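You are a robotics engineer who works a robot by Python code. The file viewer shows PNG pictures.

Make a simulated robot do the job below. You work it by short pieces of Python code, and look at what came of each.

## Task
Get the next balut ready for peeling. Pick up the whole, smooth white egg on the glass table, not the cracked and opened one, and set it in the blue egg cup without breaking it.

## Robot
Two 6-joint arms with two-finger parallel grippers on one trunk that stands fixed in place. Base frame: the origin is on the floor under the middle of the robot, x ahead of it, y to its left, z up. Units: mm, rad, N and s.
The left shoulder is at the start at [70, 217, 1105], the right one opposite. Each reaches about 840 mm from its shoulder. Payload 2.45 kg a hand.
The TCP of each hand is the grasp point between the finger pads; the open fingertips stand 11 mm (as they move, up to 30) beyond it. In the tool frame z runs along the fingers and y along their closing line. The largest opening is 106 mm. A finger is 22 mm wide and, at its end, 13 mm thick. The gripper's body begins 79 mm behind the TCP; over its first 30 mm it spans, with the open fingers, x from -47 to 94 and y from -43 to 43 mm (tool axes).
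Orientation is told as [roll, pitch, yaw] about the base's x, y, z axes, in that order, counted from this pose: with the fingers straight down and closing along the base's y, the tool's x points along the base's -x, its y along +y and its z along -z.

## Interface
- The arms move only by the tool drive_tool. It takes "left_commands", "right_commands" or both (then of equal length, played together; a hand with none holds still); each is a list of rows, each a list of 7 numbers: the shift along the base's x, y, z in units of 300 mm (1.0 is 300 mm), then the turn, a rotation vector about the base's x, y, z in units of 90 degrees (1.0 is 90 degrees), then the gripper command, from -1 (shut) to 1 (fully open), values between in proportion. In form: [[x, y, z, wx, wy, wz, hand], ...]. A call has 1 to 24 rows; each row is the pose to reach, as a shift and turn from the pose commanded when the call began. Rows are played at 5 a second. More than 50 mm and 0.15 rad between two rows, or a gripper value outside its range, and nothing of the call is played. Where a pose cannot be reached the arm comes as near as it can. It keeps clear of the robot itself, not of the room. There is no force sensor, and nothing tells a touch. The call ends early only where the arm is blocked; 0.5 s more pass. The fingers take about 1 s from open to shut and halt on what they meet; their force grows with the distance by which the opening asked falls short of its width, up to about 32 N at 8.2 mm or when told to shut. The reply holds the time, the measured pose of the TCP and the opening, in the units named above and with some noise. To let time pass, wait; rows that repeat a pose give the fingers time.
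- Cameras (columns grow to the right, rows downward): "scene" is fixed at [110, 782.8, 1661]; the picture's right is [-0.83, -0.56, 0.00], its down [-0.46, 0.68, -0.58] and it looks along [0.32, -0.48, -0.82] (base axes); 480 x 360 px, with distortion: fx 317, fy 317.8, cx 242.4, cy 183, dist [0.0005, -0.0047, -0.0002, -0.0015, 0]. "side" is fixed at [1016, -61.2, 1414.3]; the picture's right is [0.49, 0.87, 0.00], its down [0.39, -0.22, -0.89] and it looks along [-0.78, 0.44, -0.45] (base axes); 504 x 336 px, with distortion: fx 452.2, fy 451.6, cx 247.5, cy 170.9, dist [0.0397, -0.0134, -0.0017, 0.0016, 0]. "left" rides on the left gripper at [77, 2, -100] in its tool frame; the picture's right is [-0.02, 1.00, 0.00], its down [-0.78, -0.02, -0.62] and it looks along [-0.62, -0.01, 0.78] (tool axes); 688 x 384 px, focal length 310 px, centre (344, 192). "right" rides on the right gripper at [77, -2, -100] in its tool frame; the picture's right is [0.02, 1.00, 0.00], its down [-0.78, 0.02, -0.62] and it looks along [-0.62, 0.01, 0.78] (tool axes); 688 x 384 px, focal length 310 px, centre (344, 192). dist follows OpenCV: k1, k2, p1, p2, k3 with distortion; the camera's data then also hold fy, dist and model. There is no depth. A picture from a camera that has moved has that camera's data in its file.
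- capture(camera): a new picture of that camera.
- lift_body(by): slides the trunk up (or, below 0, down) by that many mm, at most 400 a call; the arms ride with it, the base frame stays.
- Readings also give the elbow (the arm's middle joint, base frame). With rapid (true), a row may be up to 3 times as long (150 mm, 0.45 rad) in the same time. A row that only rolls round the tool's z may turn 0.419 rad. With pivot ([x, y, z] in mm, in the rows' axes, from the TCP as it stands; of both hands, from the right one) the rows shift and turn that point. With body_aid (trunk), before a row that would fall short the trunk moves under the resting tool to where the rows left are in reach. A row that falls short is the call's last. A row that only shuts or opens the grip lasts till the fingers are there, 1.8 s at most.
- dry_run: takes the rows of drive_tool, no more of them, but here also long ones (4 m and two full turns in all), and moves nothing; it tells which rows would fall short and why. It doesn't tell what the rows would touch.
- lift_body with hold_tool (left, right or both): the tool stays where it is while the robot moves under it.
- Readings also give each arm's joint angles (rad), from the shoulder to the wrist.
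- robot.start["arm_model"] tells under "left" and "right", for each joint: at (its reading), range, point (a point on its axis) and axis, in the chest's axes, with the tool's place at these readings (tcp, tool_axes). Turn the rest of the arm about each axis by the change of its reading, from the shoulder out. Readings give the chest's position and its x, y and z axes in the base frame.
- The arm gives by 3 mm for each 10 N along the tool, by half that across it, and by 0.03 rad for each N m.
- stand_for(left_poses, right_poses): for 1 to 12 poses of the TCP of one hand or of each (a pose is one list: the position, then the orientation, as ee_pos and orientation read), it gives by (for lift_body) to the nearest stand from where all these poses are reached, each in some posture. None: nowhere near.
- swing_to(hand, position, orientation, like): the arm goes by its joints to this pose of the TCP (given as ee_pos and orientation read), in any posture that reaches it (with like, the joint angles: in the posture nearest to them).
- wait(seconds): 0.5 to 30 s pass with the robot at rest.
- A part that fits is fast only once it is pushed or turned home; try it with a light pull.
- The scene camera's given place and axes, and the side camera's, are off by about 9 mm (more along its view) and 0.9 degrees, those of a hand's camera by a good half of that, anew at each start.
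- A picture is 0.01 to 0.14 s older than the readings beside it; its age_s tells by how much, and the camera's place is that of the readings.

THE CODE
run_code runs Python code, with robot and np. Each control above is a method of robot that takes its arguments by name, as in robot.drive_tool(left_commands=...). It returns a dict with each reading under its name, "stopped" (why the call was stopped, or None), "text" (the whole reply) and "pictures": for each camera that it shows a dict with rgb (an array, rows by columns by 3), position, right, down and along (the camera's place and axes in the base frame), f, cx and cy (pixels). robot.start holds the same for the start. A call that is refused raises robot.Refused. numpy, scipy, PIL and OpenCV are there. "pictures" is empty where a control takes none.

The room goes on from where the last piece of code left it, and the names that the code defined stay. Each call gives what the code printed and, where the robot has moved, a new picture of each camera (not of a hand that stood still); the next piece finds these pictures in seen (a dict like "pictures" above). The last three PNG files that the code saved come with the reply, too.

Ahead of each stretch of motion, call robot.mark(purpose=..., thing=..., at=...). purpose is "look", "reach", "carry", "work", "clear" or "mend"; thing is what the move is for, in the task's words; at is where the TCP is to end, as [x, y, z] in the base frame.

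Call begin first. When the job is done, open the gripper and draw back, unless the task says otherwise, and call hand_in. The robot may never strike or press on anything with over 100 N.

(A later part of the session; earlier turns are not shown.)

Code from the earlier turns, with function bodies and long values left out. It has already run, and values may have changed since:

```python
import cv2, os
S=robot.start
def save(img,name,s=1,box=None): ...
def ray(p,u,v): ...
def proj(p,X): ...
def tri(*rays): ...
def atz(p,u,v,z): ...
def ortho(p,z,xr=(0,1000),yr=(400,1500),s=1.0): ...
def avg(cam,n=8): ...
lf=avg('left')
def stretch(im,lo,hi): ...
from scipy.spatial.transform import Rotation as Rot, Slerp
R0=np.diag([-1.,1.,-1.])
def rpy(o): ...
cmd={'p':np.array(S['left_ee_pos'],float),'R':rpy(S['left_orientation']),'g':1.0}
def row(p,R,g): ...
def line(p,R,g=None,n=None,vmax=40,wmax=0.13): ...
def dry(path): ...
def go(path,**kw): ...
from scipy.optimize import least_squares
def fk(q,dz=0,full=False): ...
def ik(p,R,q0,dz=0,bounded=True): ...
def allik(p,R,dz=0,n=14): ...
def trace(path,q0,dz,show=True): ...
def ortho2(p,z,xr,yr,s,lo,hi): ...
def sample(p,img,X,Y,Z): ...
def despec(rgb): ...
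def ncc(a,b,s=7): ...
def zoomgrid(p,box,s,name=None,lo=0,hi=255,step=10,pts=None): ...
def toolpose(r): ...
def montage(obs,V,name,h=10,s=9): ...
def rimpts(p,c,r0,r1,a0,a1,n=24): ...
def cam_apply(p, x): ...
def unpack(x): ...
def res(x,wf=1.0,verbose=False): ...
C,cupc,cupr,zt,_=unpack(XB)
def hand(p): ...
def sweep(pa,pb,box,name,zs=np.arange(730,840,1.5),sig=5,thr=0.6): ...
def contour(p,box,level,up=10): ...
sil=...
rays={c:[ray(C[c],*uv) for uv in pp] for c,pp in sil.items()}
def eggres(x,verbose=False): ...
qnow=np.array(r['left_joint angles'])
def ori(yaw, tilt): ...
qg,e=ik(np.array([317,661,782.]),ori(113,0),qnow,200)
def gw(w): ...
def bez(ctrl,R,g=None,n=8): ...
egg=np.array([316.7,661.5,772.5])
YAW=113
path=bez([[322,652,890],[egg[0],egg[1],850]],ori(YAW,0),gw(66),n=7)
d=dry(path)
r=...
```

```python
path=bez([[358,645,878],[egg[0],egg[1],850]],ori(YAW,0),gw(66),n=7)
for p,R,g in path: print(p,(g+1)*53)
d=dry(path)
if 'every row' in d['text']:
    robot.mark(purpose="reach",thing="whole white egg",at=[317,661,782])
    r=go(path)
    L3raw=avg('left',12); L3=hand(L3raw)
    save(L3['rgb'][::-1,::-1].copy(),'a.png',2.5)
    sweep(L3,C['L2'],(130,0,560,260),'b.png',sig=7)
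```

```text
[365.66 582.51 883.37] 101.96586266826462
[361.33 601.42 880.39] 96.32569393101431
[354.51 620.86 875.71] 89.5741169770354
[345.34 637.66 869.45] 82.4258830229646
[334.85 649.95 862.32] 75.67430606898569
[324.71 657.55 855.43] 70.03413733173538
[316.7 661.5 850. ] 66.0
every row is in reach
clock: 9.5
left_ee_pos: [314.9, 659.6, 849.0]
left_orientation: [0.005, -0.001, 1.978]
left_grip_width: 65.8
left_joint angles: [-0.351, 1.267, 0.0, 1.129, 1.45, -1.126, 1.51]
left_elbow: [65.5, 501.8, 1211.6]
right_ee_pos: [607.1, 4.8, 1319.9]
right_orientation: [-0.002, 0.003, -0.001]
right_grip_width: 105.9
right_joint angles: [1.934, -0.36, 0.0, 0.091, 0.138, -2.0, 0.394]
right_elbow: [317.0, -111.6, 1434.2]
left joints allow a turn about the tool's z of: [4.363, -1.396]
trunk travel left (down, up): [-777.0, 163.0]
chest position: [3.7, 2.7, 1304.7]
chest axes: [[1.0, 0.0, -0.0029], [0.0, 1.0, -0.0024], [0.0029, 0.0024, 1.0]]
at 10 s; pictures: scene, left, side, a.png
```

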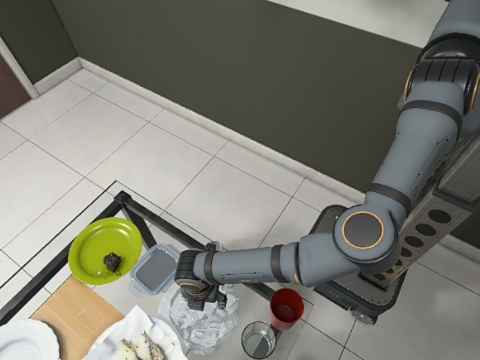

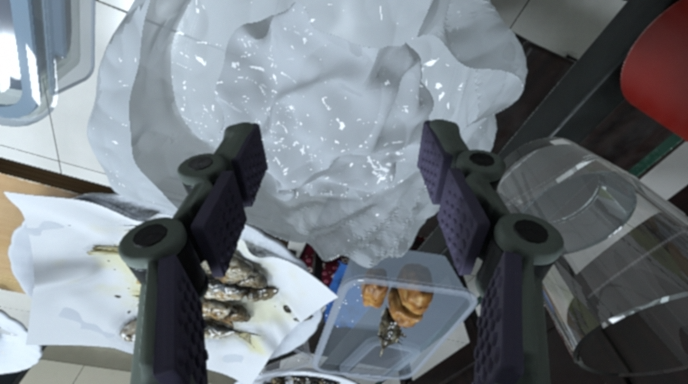

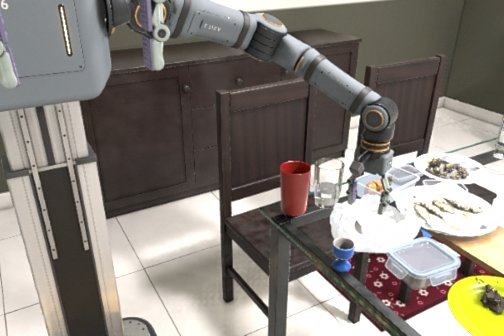

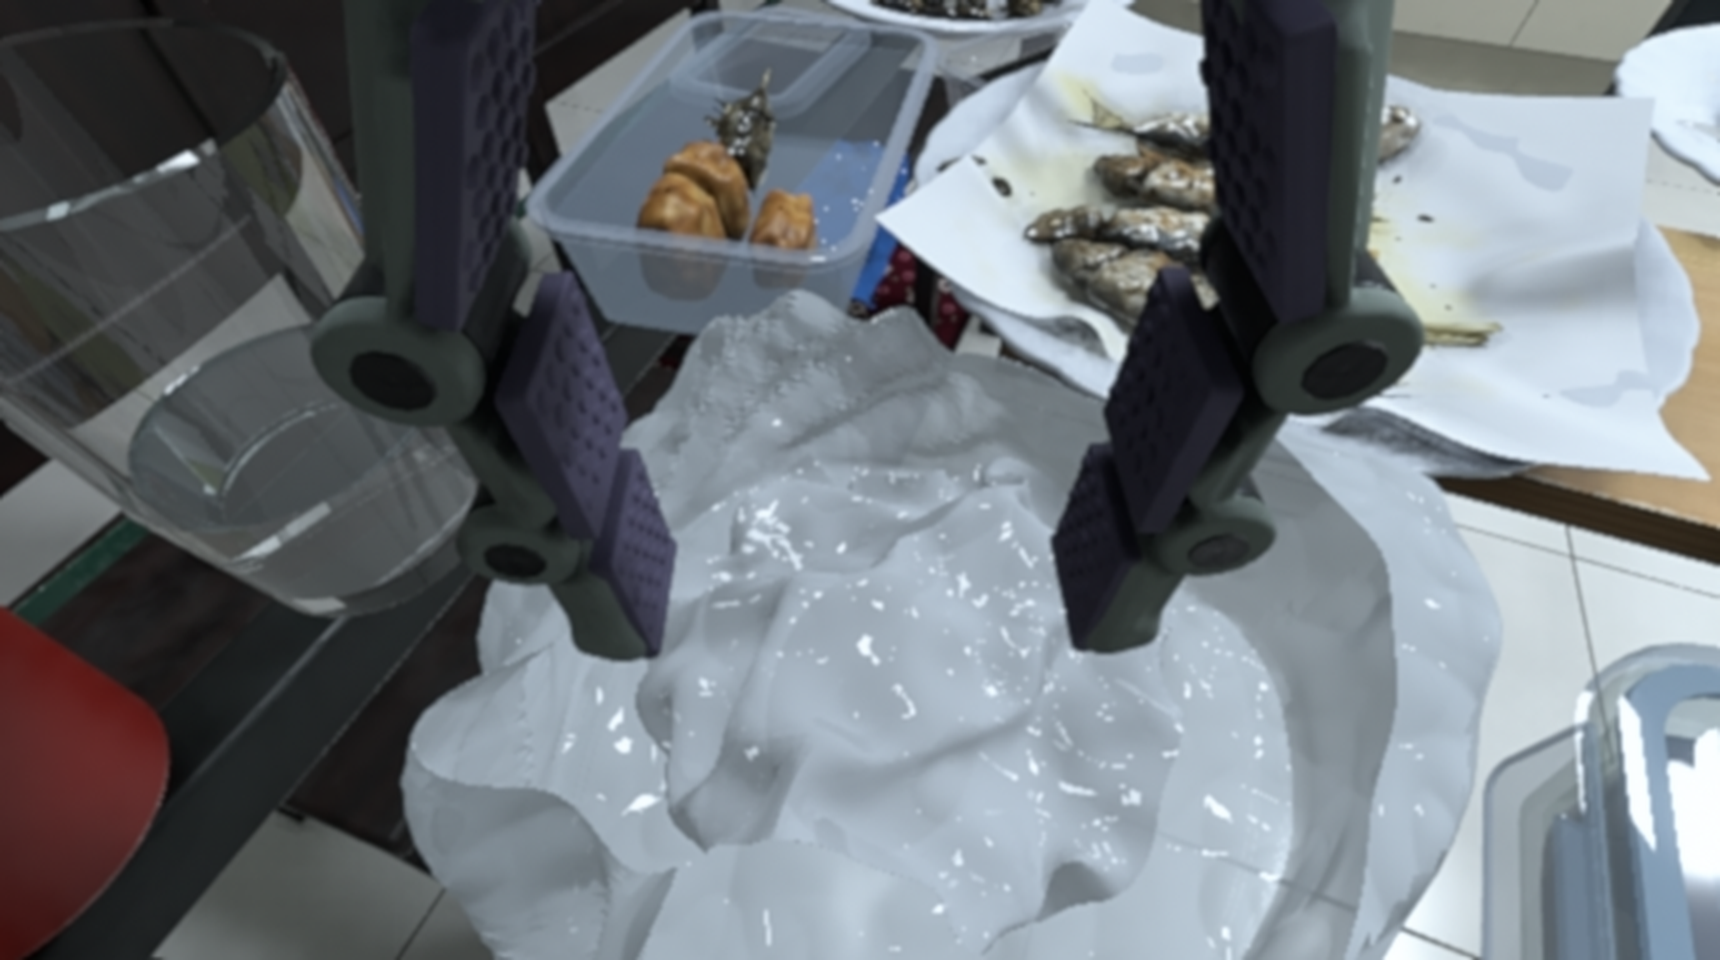

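```python
sweep(L3,C['L2'],(190,0,470,220),'d.png',sig=7,thr=0.5)
g=L3['rgb'].astype(np.float32).mean(2)
hp=cv2.GaussianBlur(g,(0,0),0.7)-cv2.GaussianBlur(g,(0,0),5)
hp=np.clip(128+hp*10,0,255).astype(np.uint8)
save(hp[:230,160:480][::-1,::-1].copy(),'e.png',5)
save(stretch(L3['rgb'],135,215)[:230,160:480][::-1,::-1].copy(),'f.png',5)
```

```text
at 10 s; pictures: d.png, e.png, f.png
```

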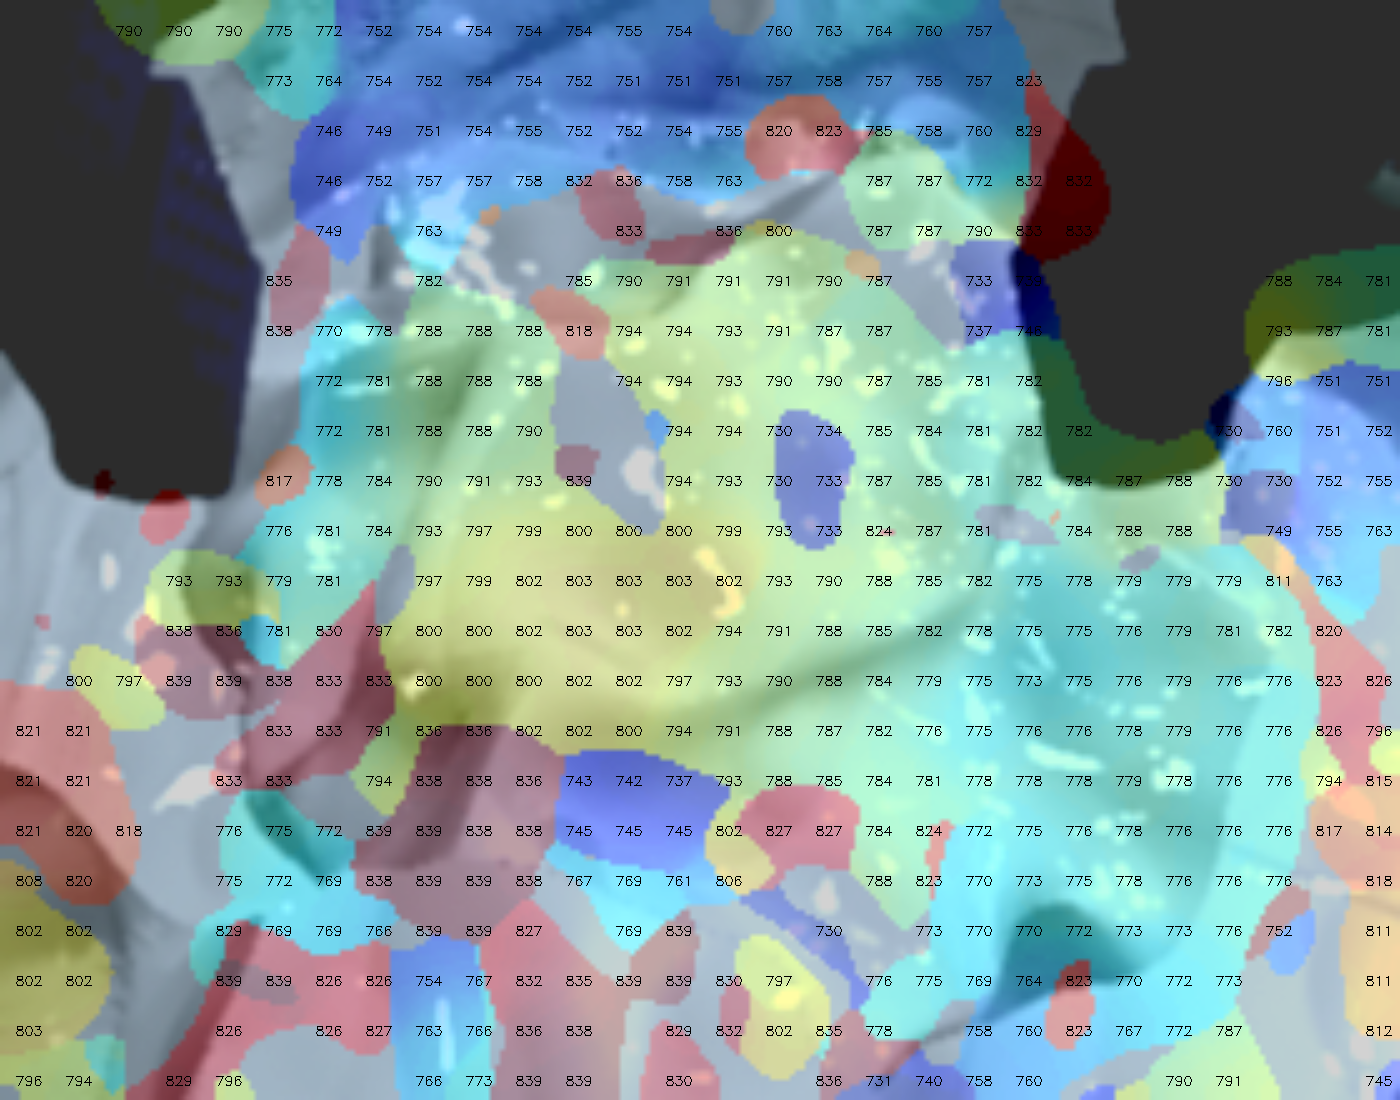

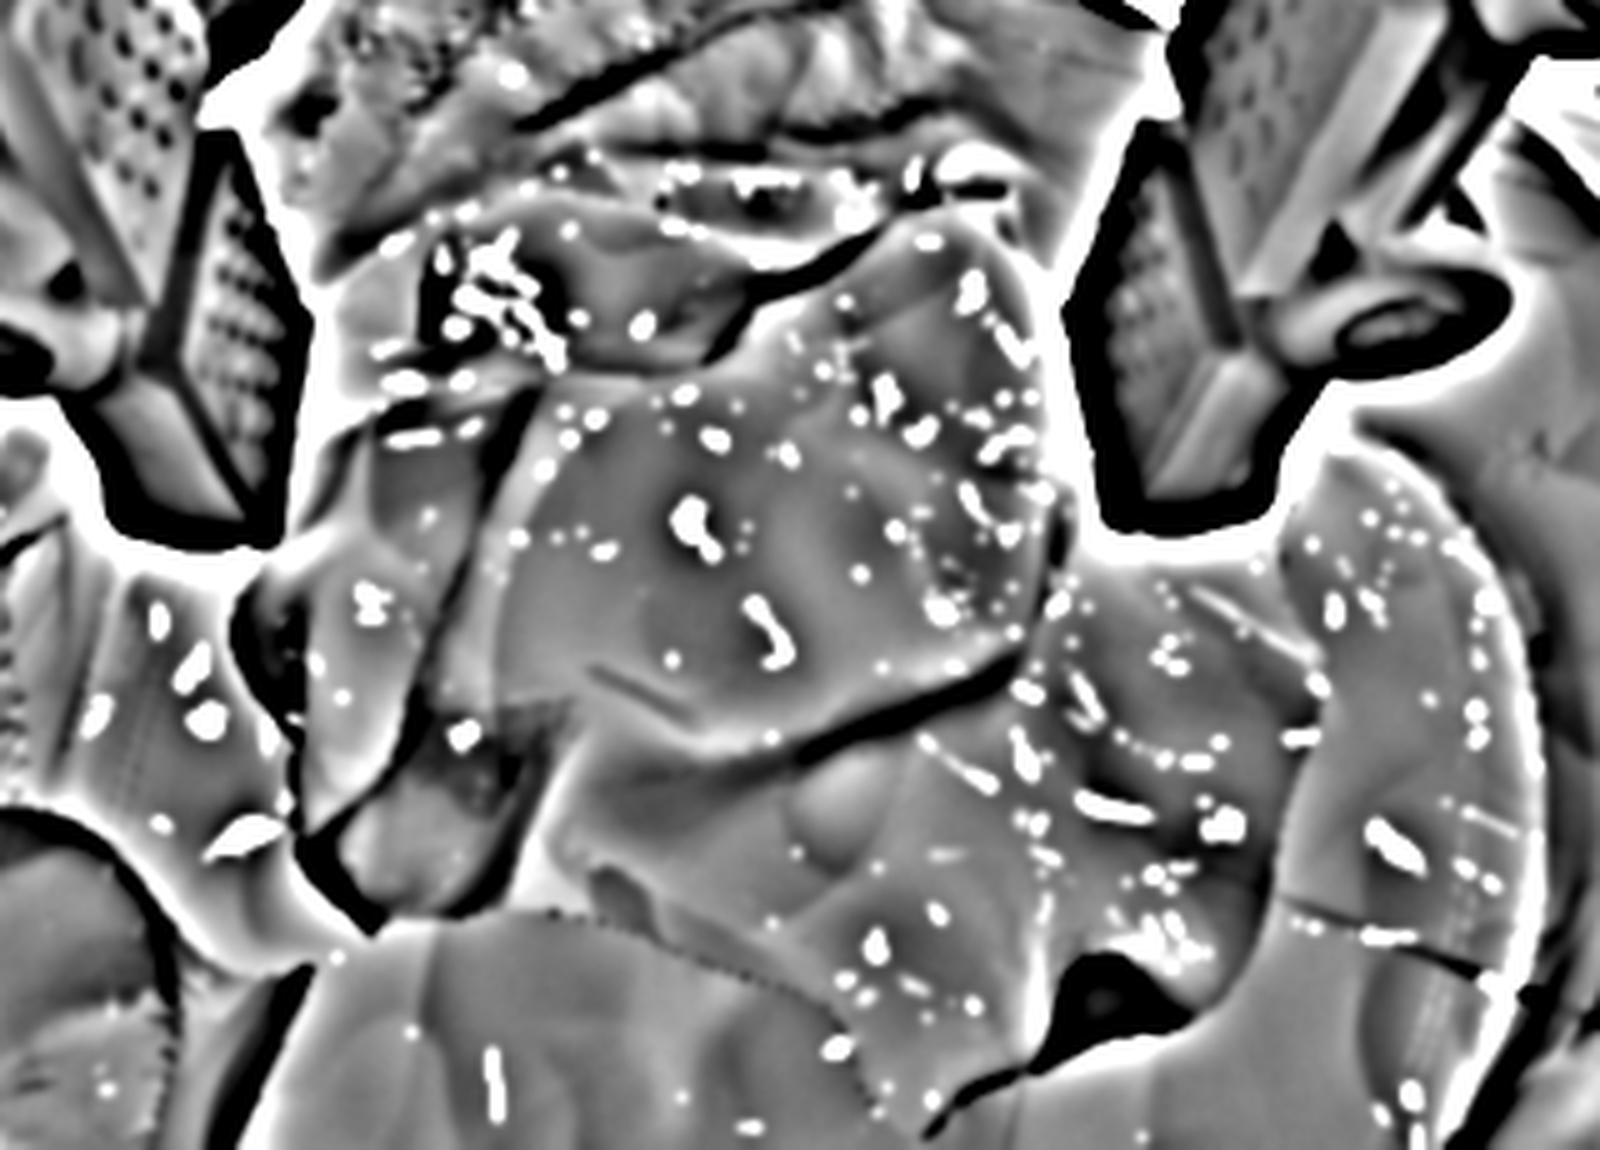

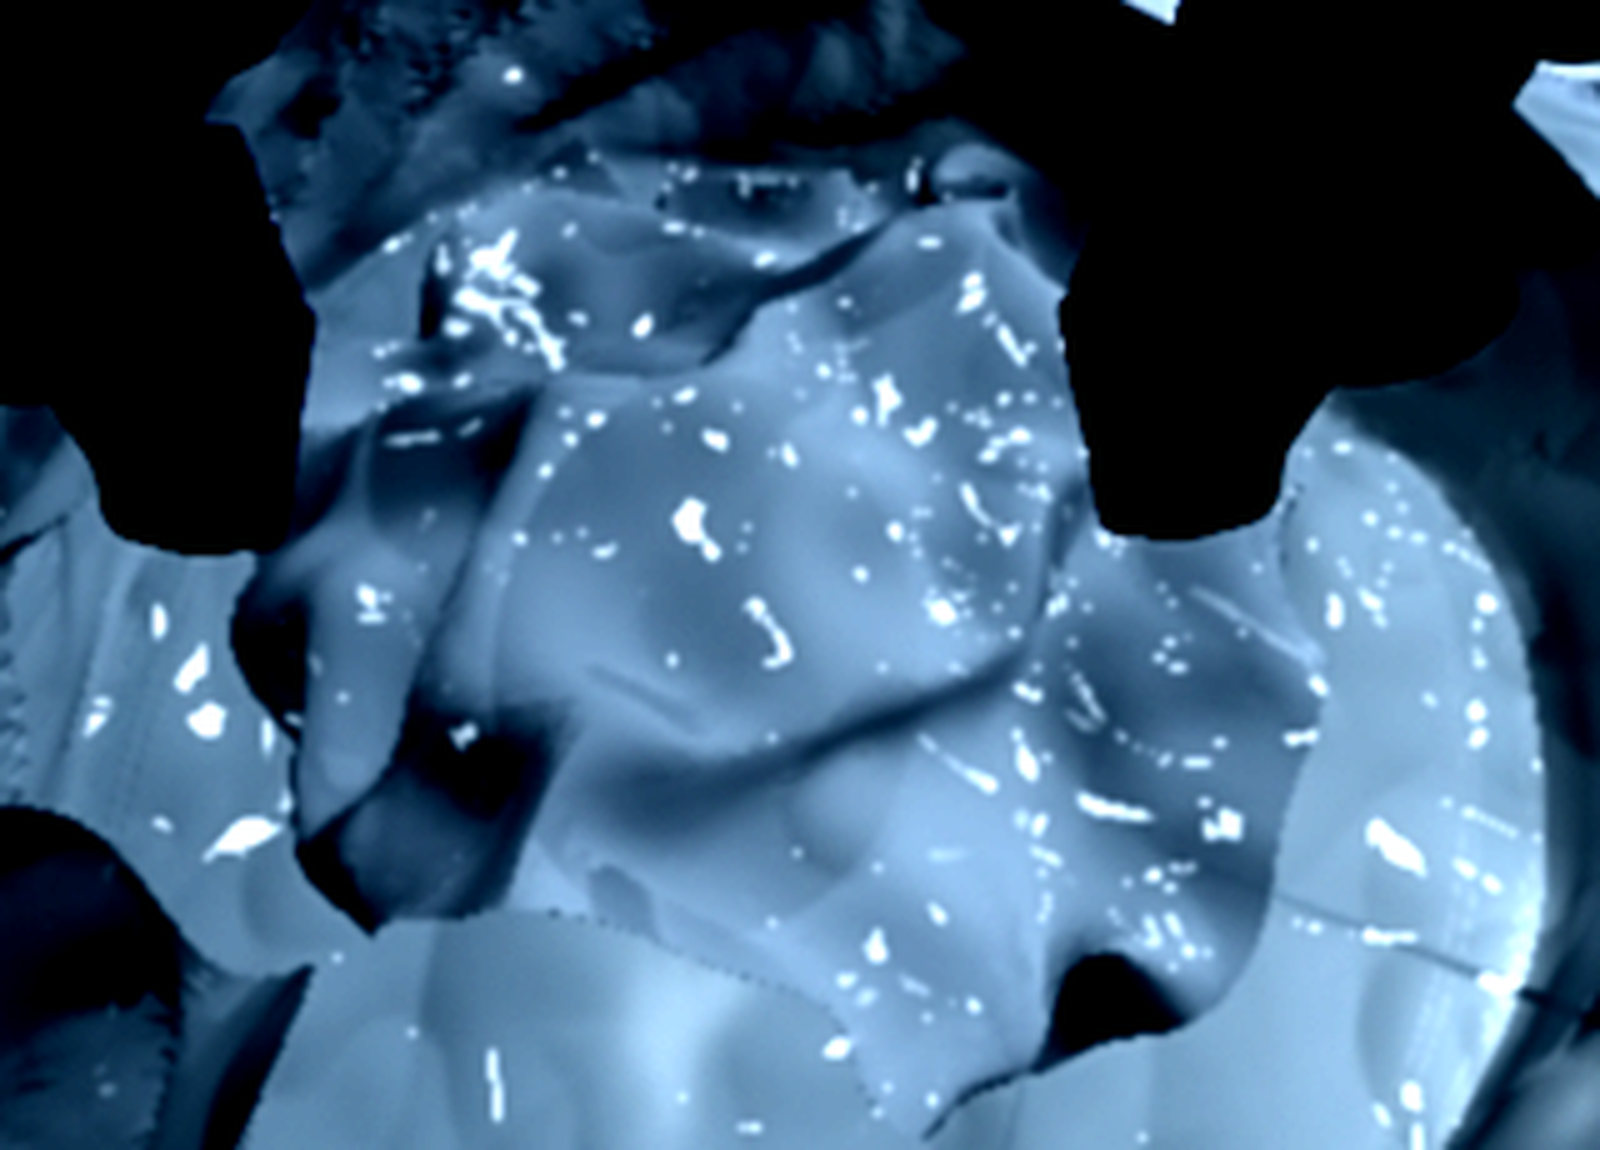

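```python
def tool_cam(p,r):
    tp,tR=toolpose(r); q=dict(p); q['position']=tR.T@(p['position']-tp)
    for k in('right','down','along'): q[k]=tR.T@p[k]
    return q
TC=tool_cam(hand(lf),S); print(TC['position'],TC['along'])
def atx(p,u,v,x):
    o,d=ray(p,u,v); return o+d*(x-o[0])/d[0]
for uv,x in (((195.5,143.8),10),((487.5,139.5),10),((211.7,190.5),-10),((474.2,187.2),-10)): print('open',atx(TC,*uv,x))
for uv,x in (((259,124),10),((424,122.5),10),((266.5,166),-10),((417.5,165),-10)): print('66',atx(TC,*uv,x))
u=np.array([np.cos(np.radians(YAW)),np.sin(np.radians(YAW)),0]); v=np.array([-u[1],u[0],0])
pts_=[]
for s_ in (-1,1):
    for a in (-11,11):
        for b in (33,46): pts_.append(np.r_[egg[:2],780]+u*a+v*s_*b)
th=np.linspace(0,2*np.pi,40)
pts_+= [np.r_[egg[:2],795]+u*29*np.cos(t)+v*23*np.sin(t) for t in th]
uv=proj(L3,np.array(pts_))
im=zoomgrid(L3,(160,0,480,230),5,lo=120,hi=220,pts=uv-0.5,step=20); save(im,'g.png')
```

```text
[ 67.76   3.76 -88.66] [-0.63 -0.02  0.78]
open [ 10.   -53.74  13.44]
open [10.   54.73 12.16]
open [-10.   -52.44  10.31]
open [-10.    53.73   9.38]
66 [ 10.   -33.06  28.74]
66 [10.   34.45 26.87]
66 [-10.   -33.34  27.44]
66 [-10.    34.12  25.91]
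at 10 s; pictures: g.png
```

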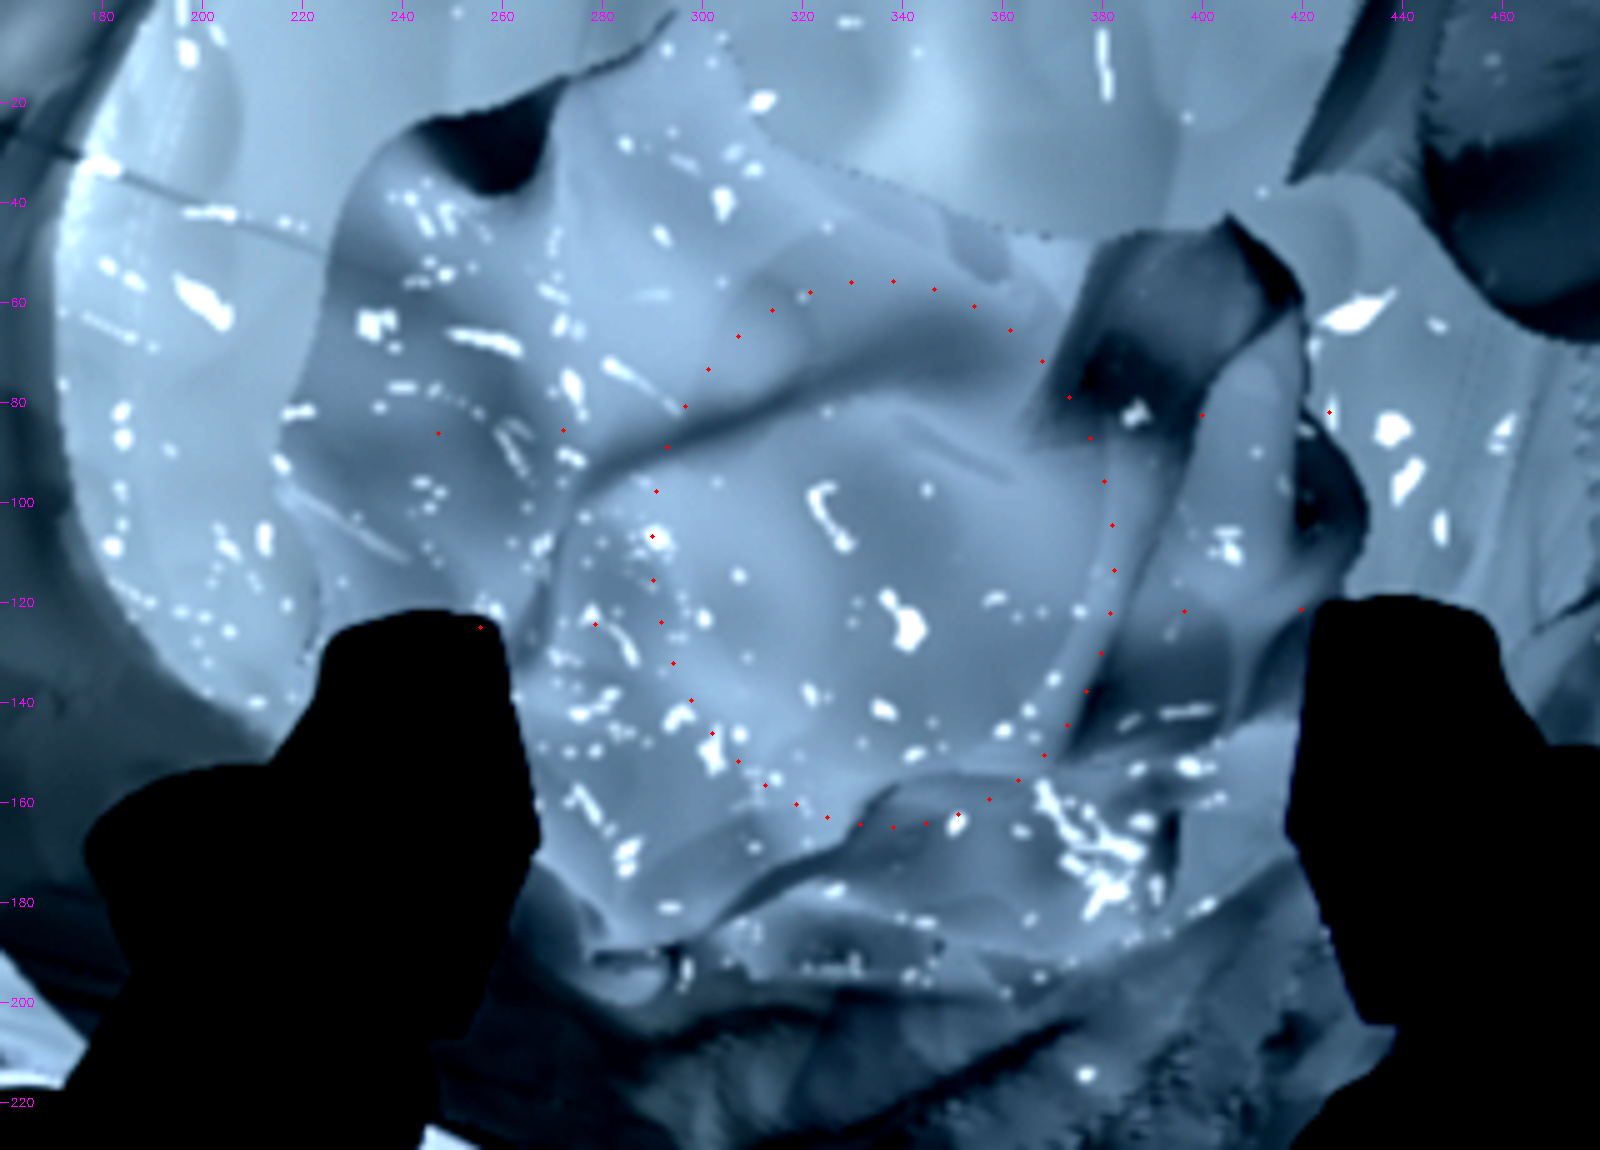

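```python
def avgf(cam,n):
    return np.mean([robot.capture(camera=cam)['pictures'][cam]['rgb'].astype(np.float32) for i in range(n)],0)
A3=avgf('left',60)
def ell_sil(p,c,a,b,yaw,n=60):
    R=Rot.from_euler('z',yaw).as_matrix(); M=R@np.diag([a,b,b]); o=np.linalg.solve(M,p['position']-c); d=np.linalg.norm(o); w=o/d
    e1=np.cross(w,[0,0,1.]);e1/=np.linalg.norm(e1);e2=np.cross(w,e1); t=np.linspace(0,2*np.pi,n,endpoint=False)
    P=w/d+np.sqrt(1-1/d**2)*(np.outer(np.cos(t),e1)+np.outer(np.sin(t),e2))
    return proj(p,P@M.T+c)
cr=(A3[...,2]-A3[...,0])/A3.mean(2); cr=cv2.GaussianBlur(cr,(0,0),1.2)
sub=cr[0:200,220:450]; lo,hi=np.percentile(sub[20:180,60:180],[1,99]); print(lo,hi)
q=dict(L3); q['rgb']=np.repeat((np.clip((cr-lo)/(hi-lo),0,1)*255).astype(np.uint8)[...,None],3,2)
g=A3.mean(2); hp=np.clip(128+(cv2.GaussianBlur(g,(0,0),0.7)-cv2.GaussianBlur(g,(0,0),2.5))*60,0,255).astype(np.uint8)
q2=dict(L3); q2['rgb']=np.repeat(hp[...,None],3,2)
es=ell_sil(L3,egg,29.4,23,np.radians(113.4),30)
save(np.hstack([zoomgrid(q,(260,20,410,190),6,pts=es-0.5),zoomgrid(q2,(260,20,410,190),6,pts=es-0.5)]),'h.png')
```

```text
0.12000295788049697 0.1513351784646511
at 10 s; pictures: h.png
```

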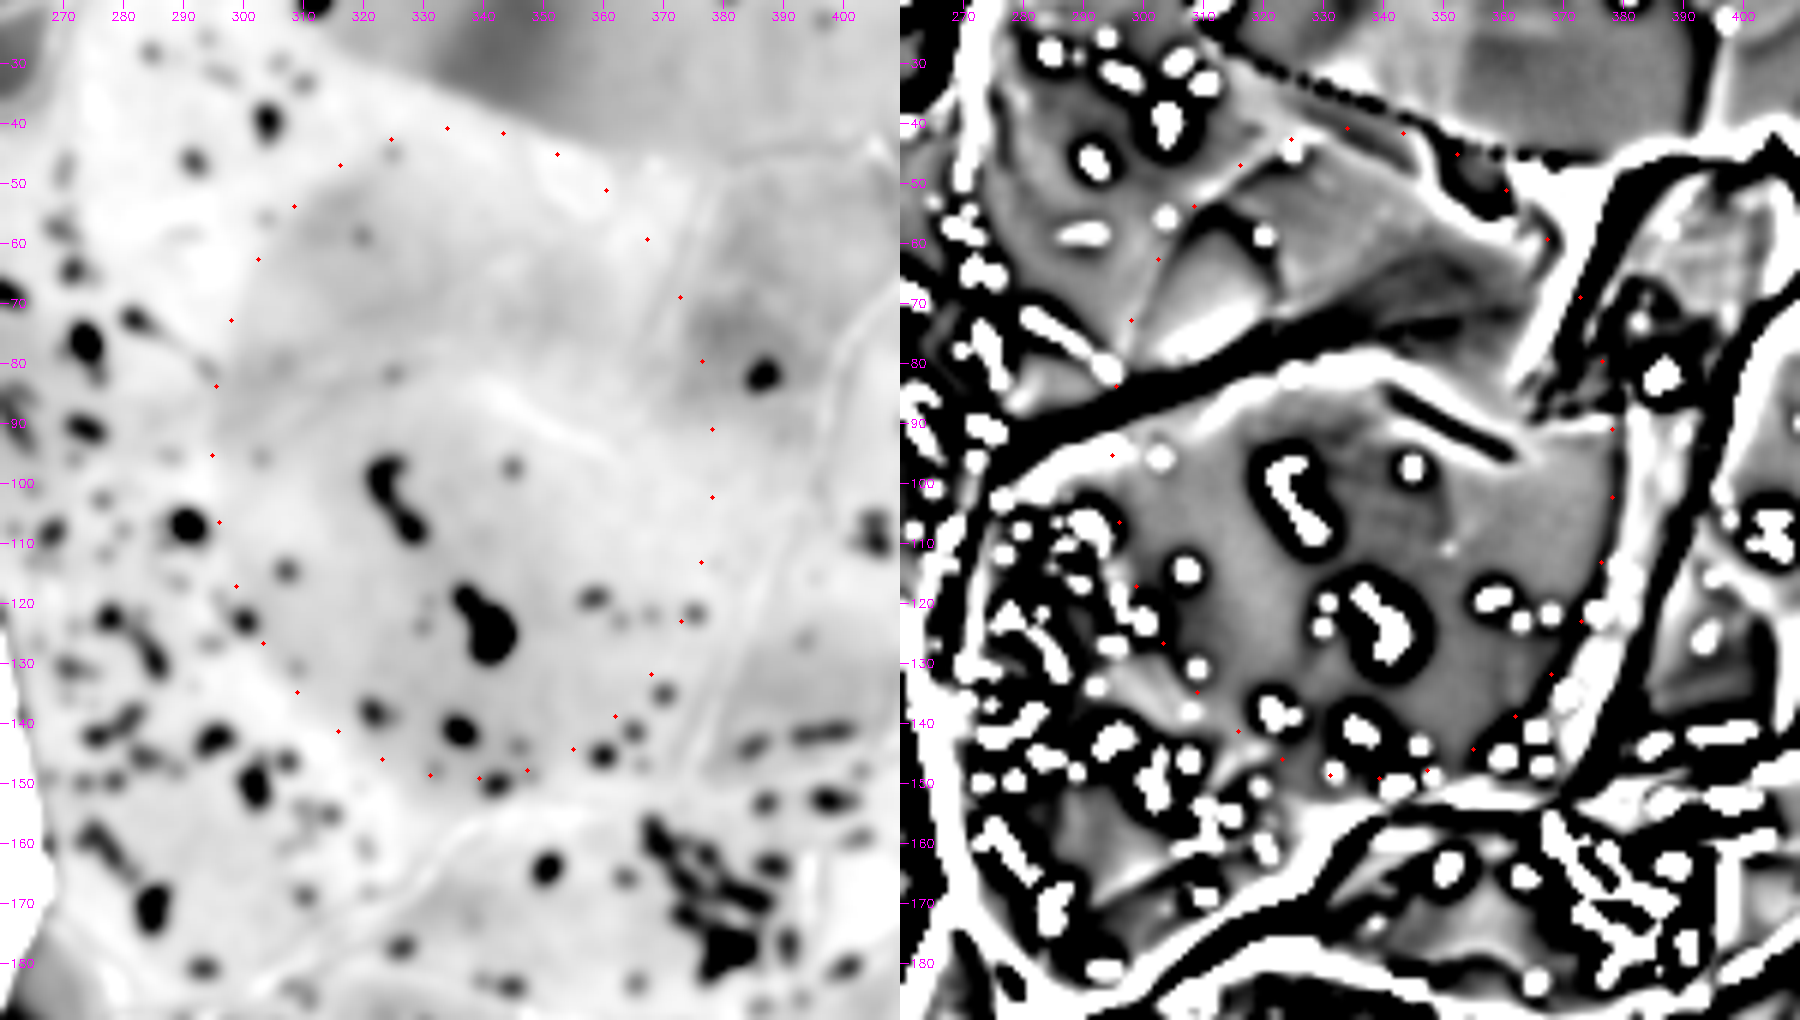

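```python
A3=(A3*60+avgf('left',120)*120)/180
lin=(A3/255)**2.2
g=lin.mean(2)
cr=(lin[...,2]-lin[...,0])/g
spec=(A3.mean(2)-cv2.medianBlur(A3.mean(2).astype(np.uint8),15))>3.0
spec=cv2.dilate(spec.astype(np.uint8),np.ones((3,3)))>0
w=(~spec).astype(np.float32)
crs=cv2.GaussianBlur(cr*w,(0,0),1.5)/(cv2.GaussianBlur(w,(0,0),1.5)+1e-6)
sub=crs[50:170,280:390]; lo,hi=np.percentile(sub[~spec[50:170,280:390]],[3,98])
img=cv2.applyColorMap((np.clip((crs-lo)/(hi-lo),0,1)*255).astype(np.uint8),cv2.COLORMAP_TURBO)[...,::-1].copy(); img[spec]=0
q=dict(L3); q['rgb']=img
q2=dict(L3); q2['rgb']=np.repeat((np.clip((A3[...,0]-148)/(178-148),0,1)*255).astype(np.uint8)[...,None],3,2)
save(np.hstack([zoomgrid(q,(260,20,410,190),6,pts=es-0.5),zoomgrid(q2,(260,20,410,190),6,pts=es-0.5)]),'h.png')
```

```text
at 10 s; pictures: h.png
```

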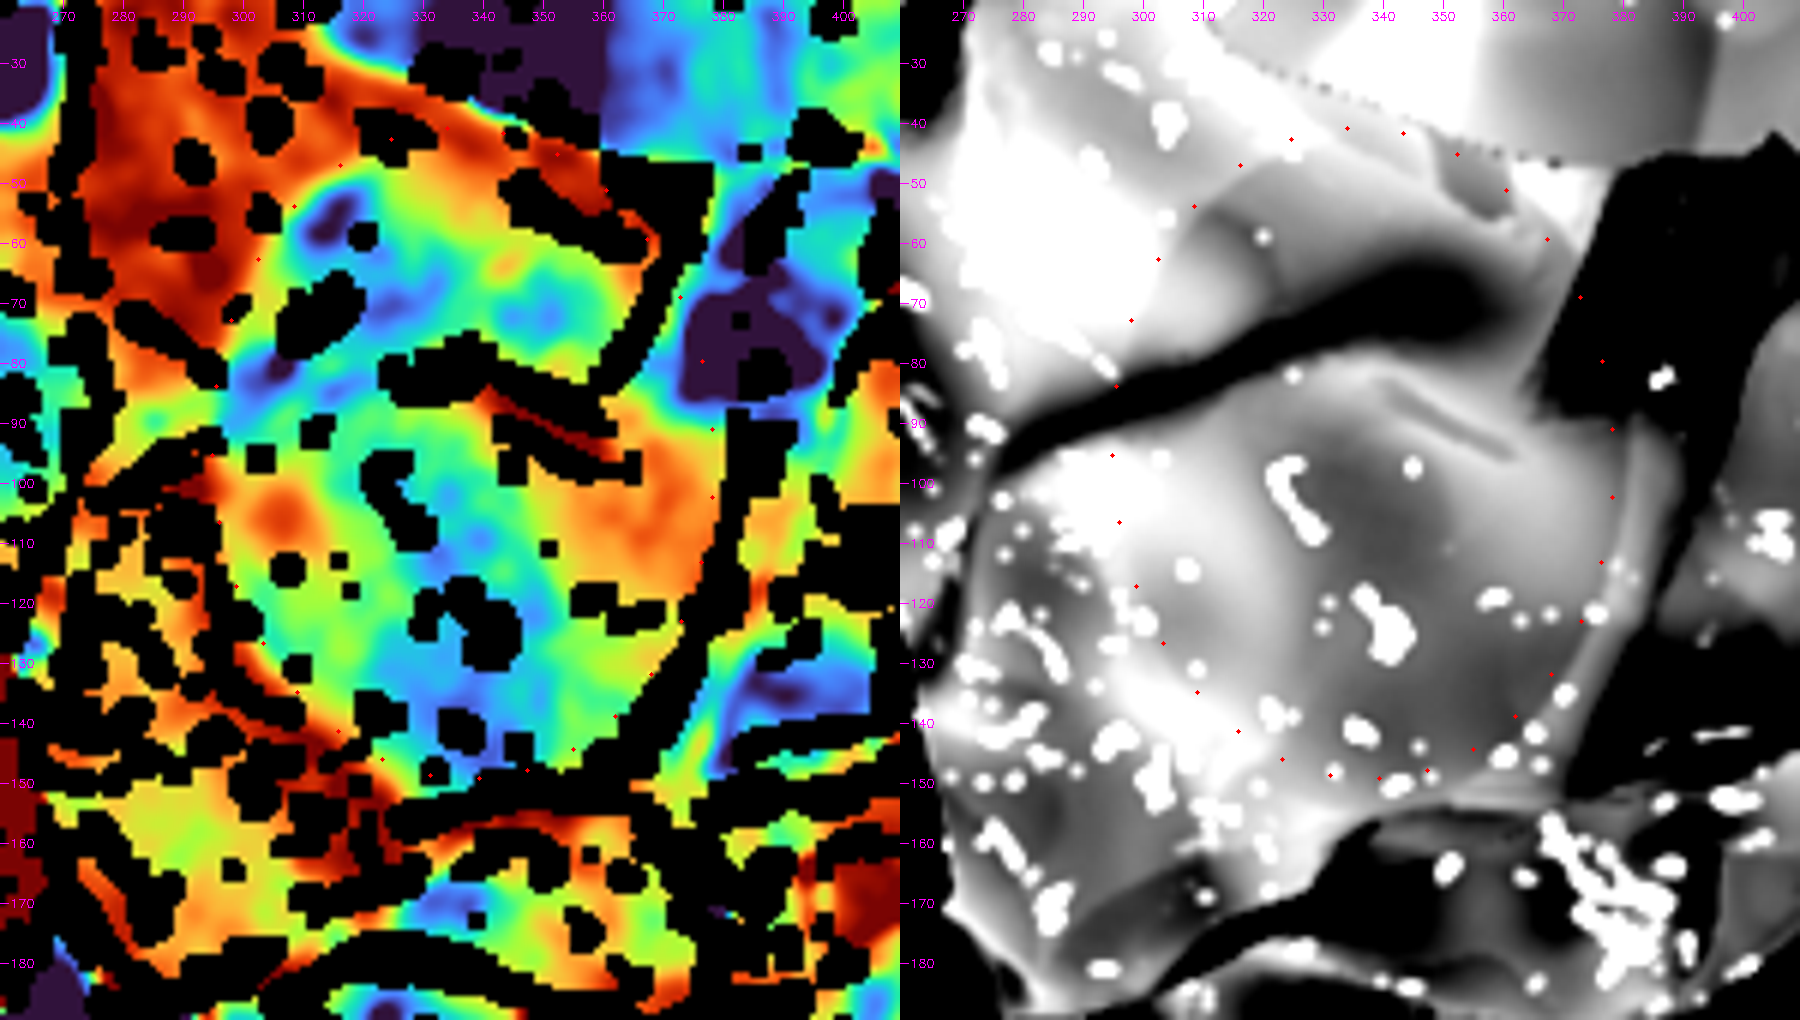

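```python
cmd['p']=np.array(r['left_ee_pos'],float)
egg=np.array([316.2,662.3,772.5])
G=egg[:2]-4.5*u[:2]; print(G)
def step(p,R=None,g=None,n=None,quiet=True):
    R=cmd['R'] if R is None else R
    path=line(p,R,g,n=n)
    rr=robot.drive_tool(left_commands=[row(*q) for q in path])
    cmd['p'],cmd['R'],cmd['g']=np.array(path[-1][0],float),path[-1][1],path[-1][2]
    print('t',rr['clock'],'cmd',cmd['p'],'meas',rr['left_ee_pos'],rr['left_orientation'],rr['left_grip_width'],rr['stopped'])
    return rr
robot.mark(purpose="reach",thing="whole white egg",at=[float(G[0]),float(G[1]),783])
r=step([G[0],G[1],813],n=4)
La=hand(avg('left',6)); sda=avg('side',4)
r=step([G[0],G[1],805],n=2)
Lb=hand(avg('left',6)); sdb=avg('side',4)
save(np.vstack([zoomgrid(La,(170,0,520,250),4,lo=60,hi=220,step=50),zoomgrid(Lb,(170,0,520,250),4,lo=60,hi=220,step=50)]),'a.png',0.8)
```

```text
[317.96 658.16]
t 10.9 cmd [317.96 658.16 813.  ] meas [317.8, 658.1, 814.7] [0.003, -0.001, 1.978] 65.8 None
t 11.6 cmd [317.96 658.16 805.  ] meas [316.7, 657.7, 806.8] [0.005, -0.001, 1.978] 65.8 None
at 12 s; pictures: scene, left, side, a.png
```

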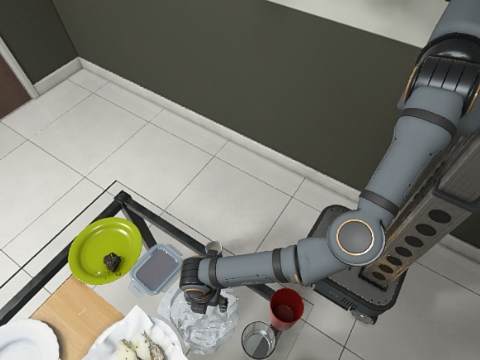

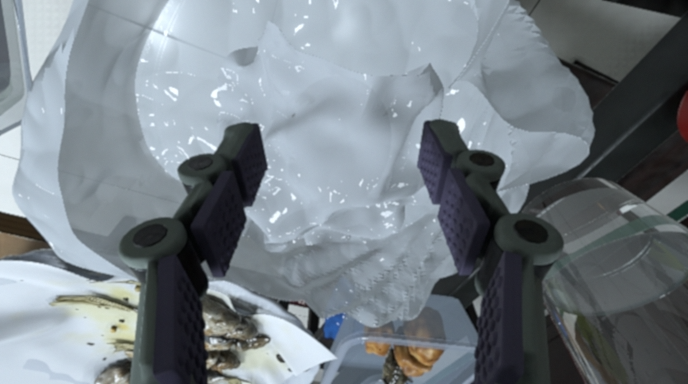

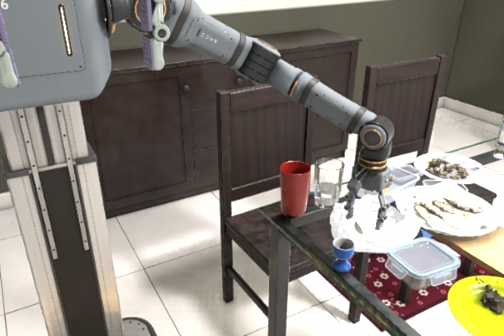

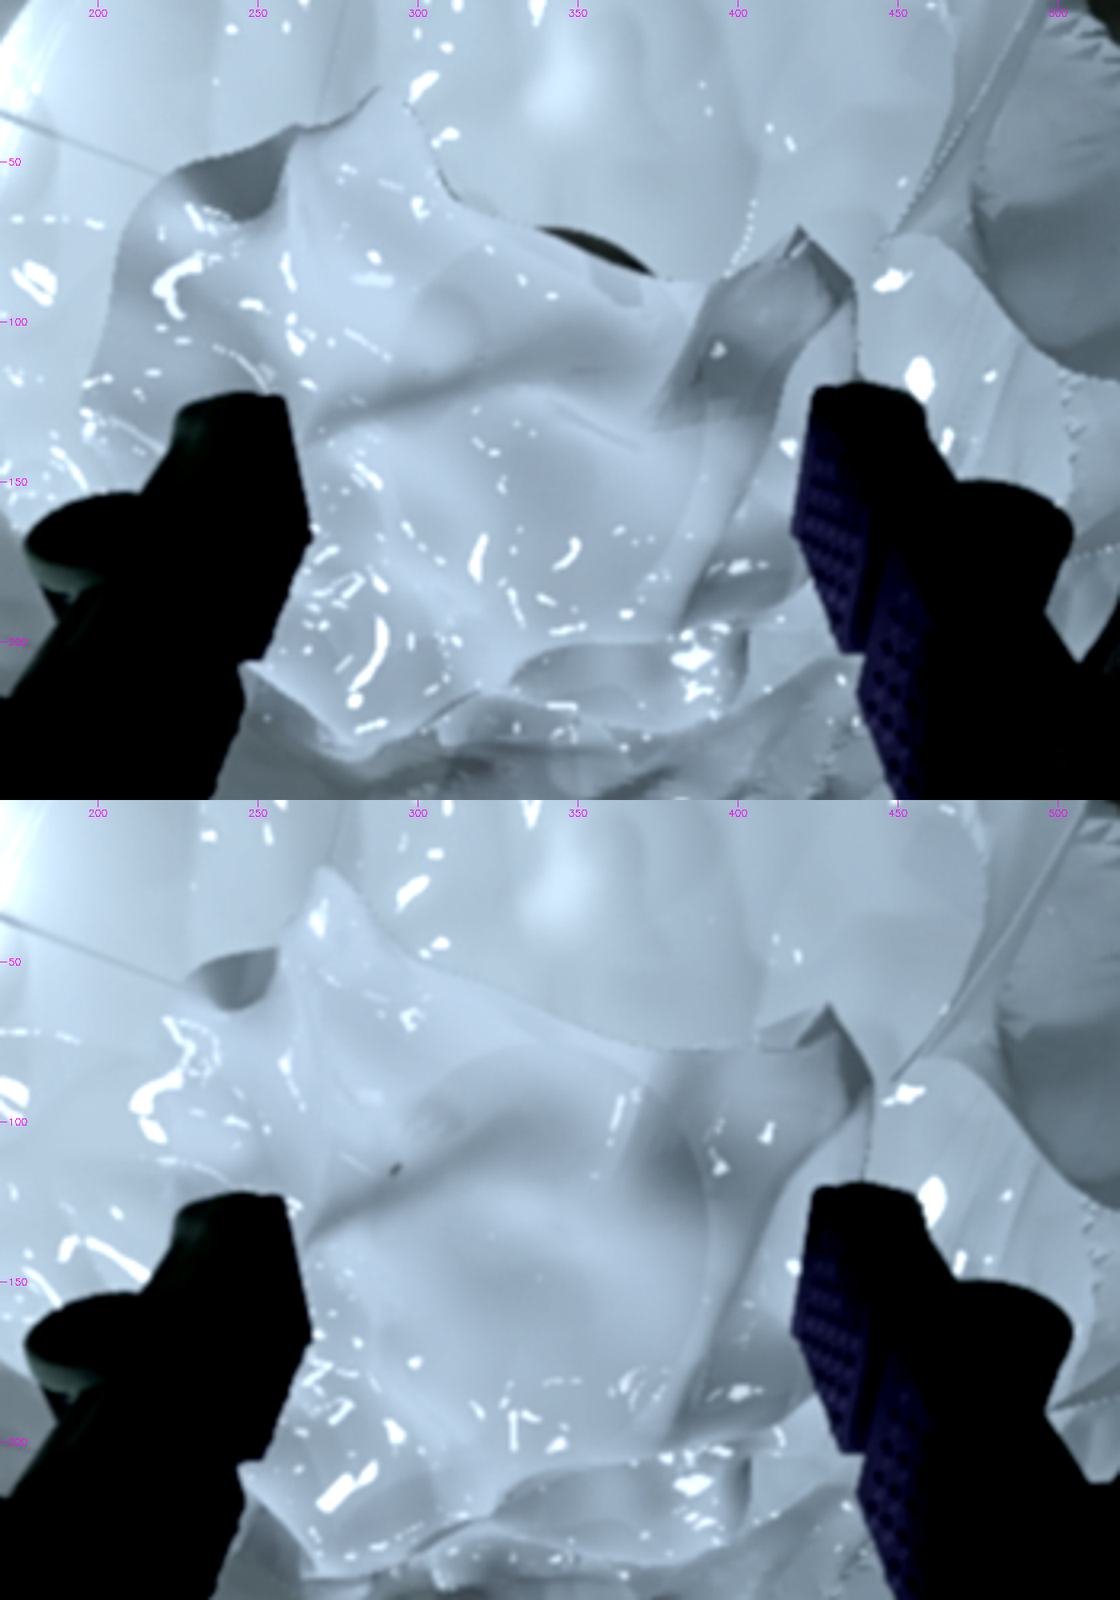

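```python
Lb=hand(avg('left',30))
def hpimg(p,k=14,s=4):
    g=p['rgb'].astype(np.float32).mean(2); g=np.maximum(g,130)
    q=dict(p); q['rgb']=np.repeat(np.clip(128+(cv2.GaussianBlur(g,(0,0),0.8)-cv2.GaussianBlur(g,(0,0),s))*k,0,255).astype(np.uint8)[...,None],3,2); return q
box=(170,0,470,260)
save(np.hstack([zoomgrid(hpimg(La),box,3,step=20),zoomgrid(hpimg(Lb),box,3,step=20)]),'a.png')
zoomgrid(La,box,5,'b.png',lo=135,hi=215,step=20); zoomgrid(Lb,box,5,'c.png',lo=135,hi=215,step=20)
```

```text
at 12 s; pictures: a.png, b.png, c.png
```

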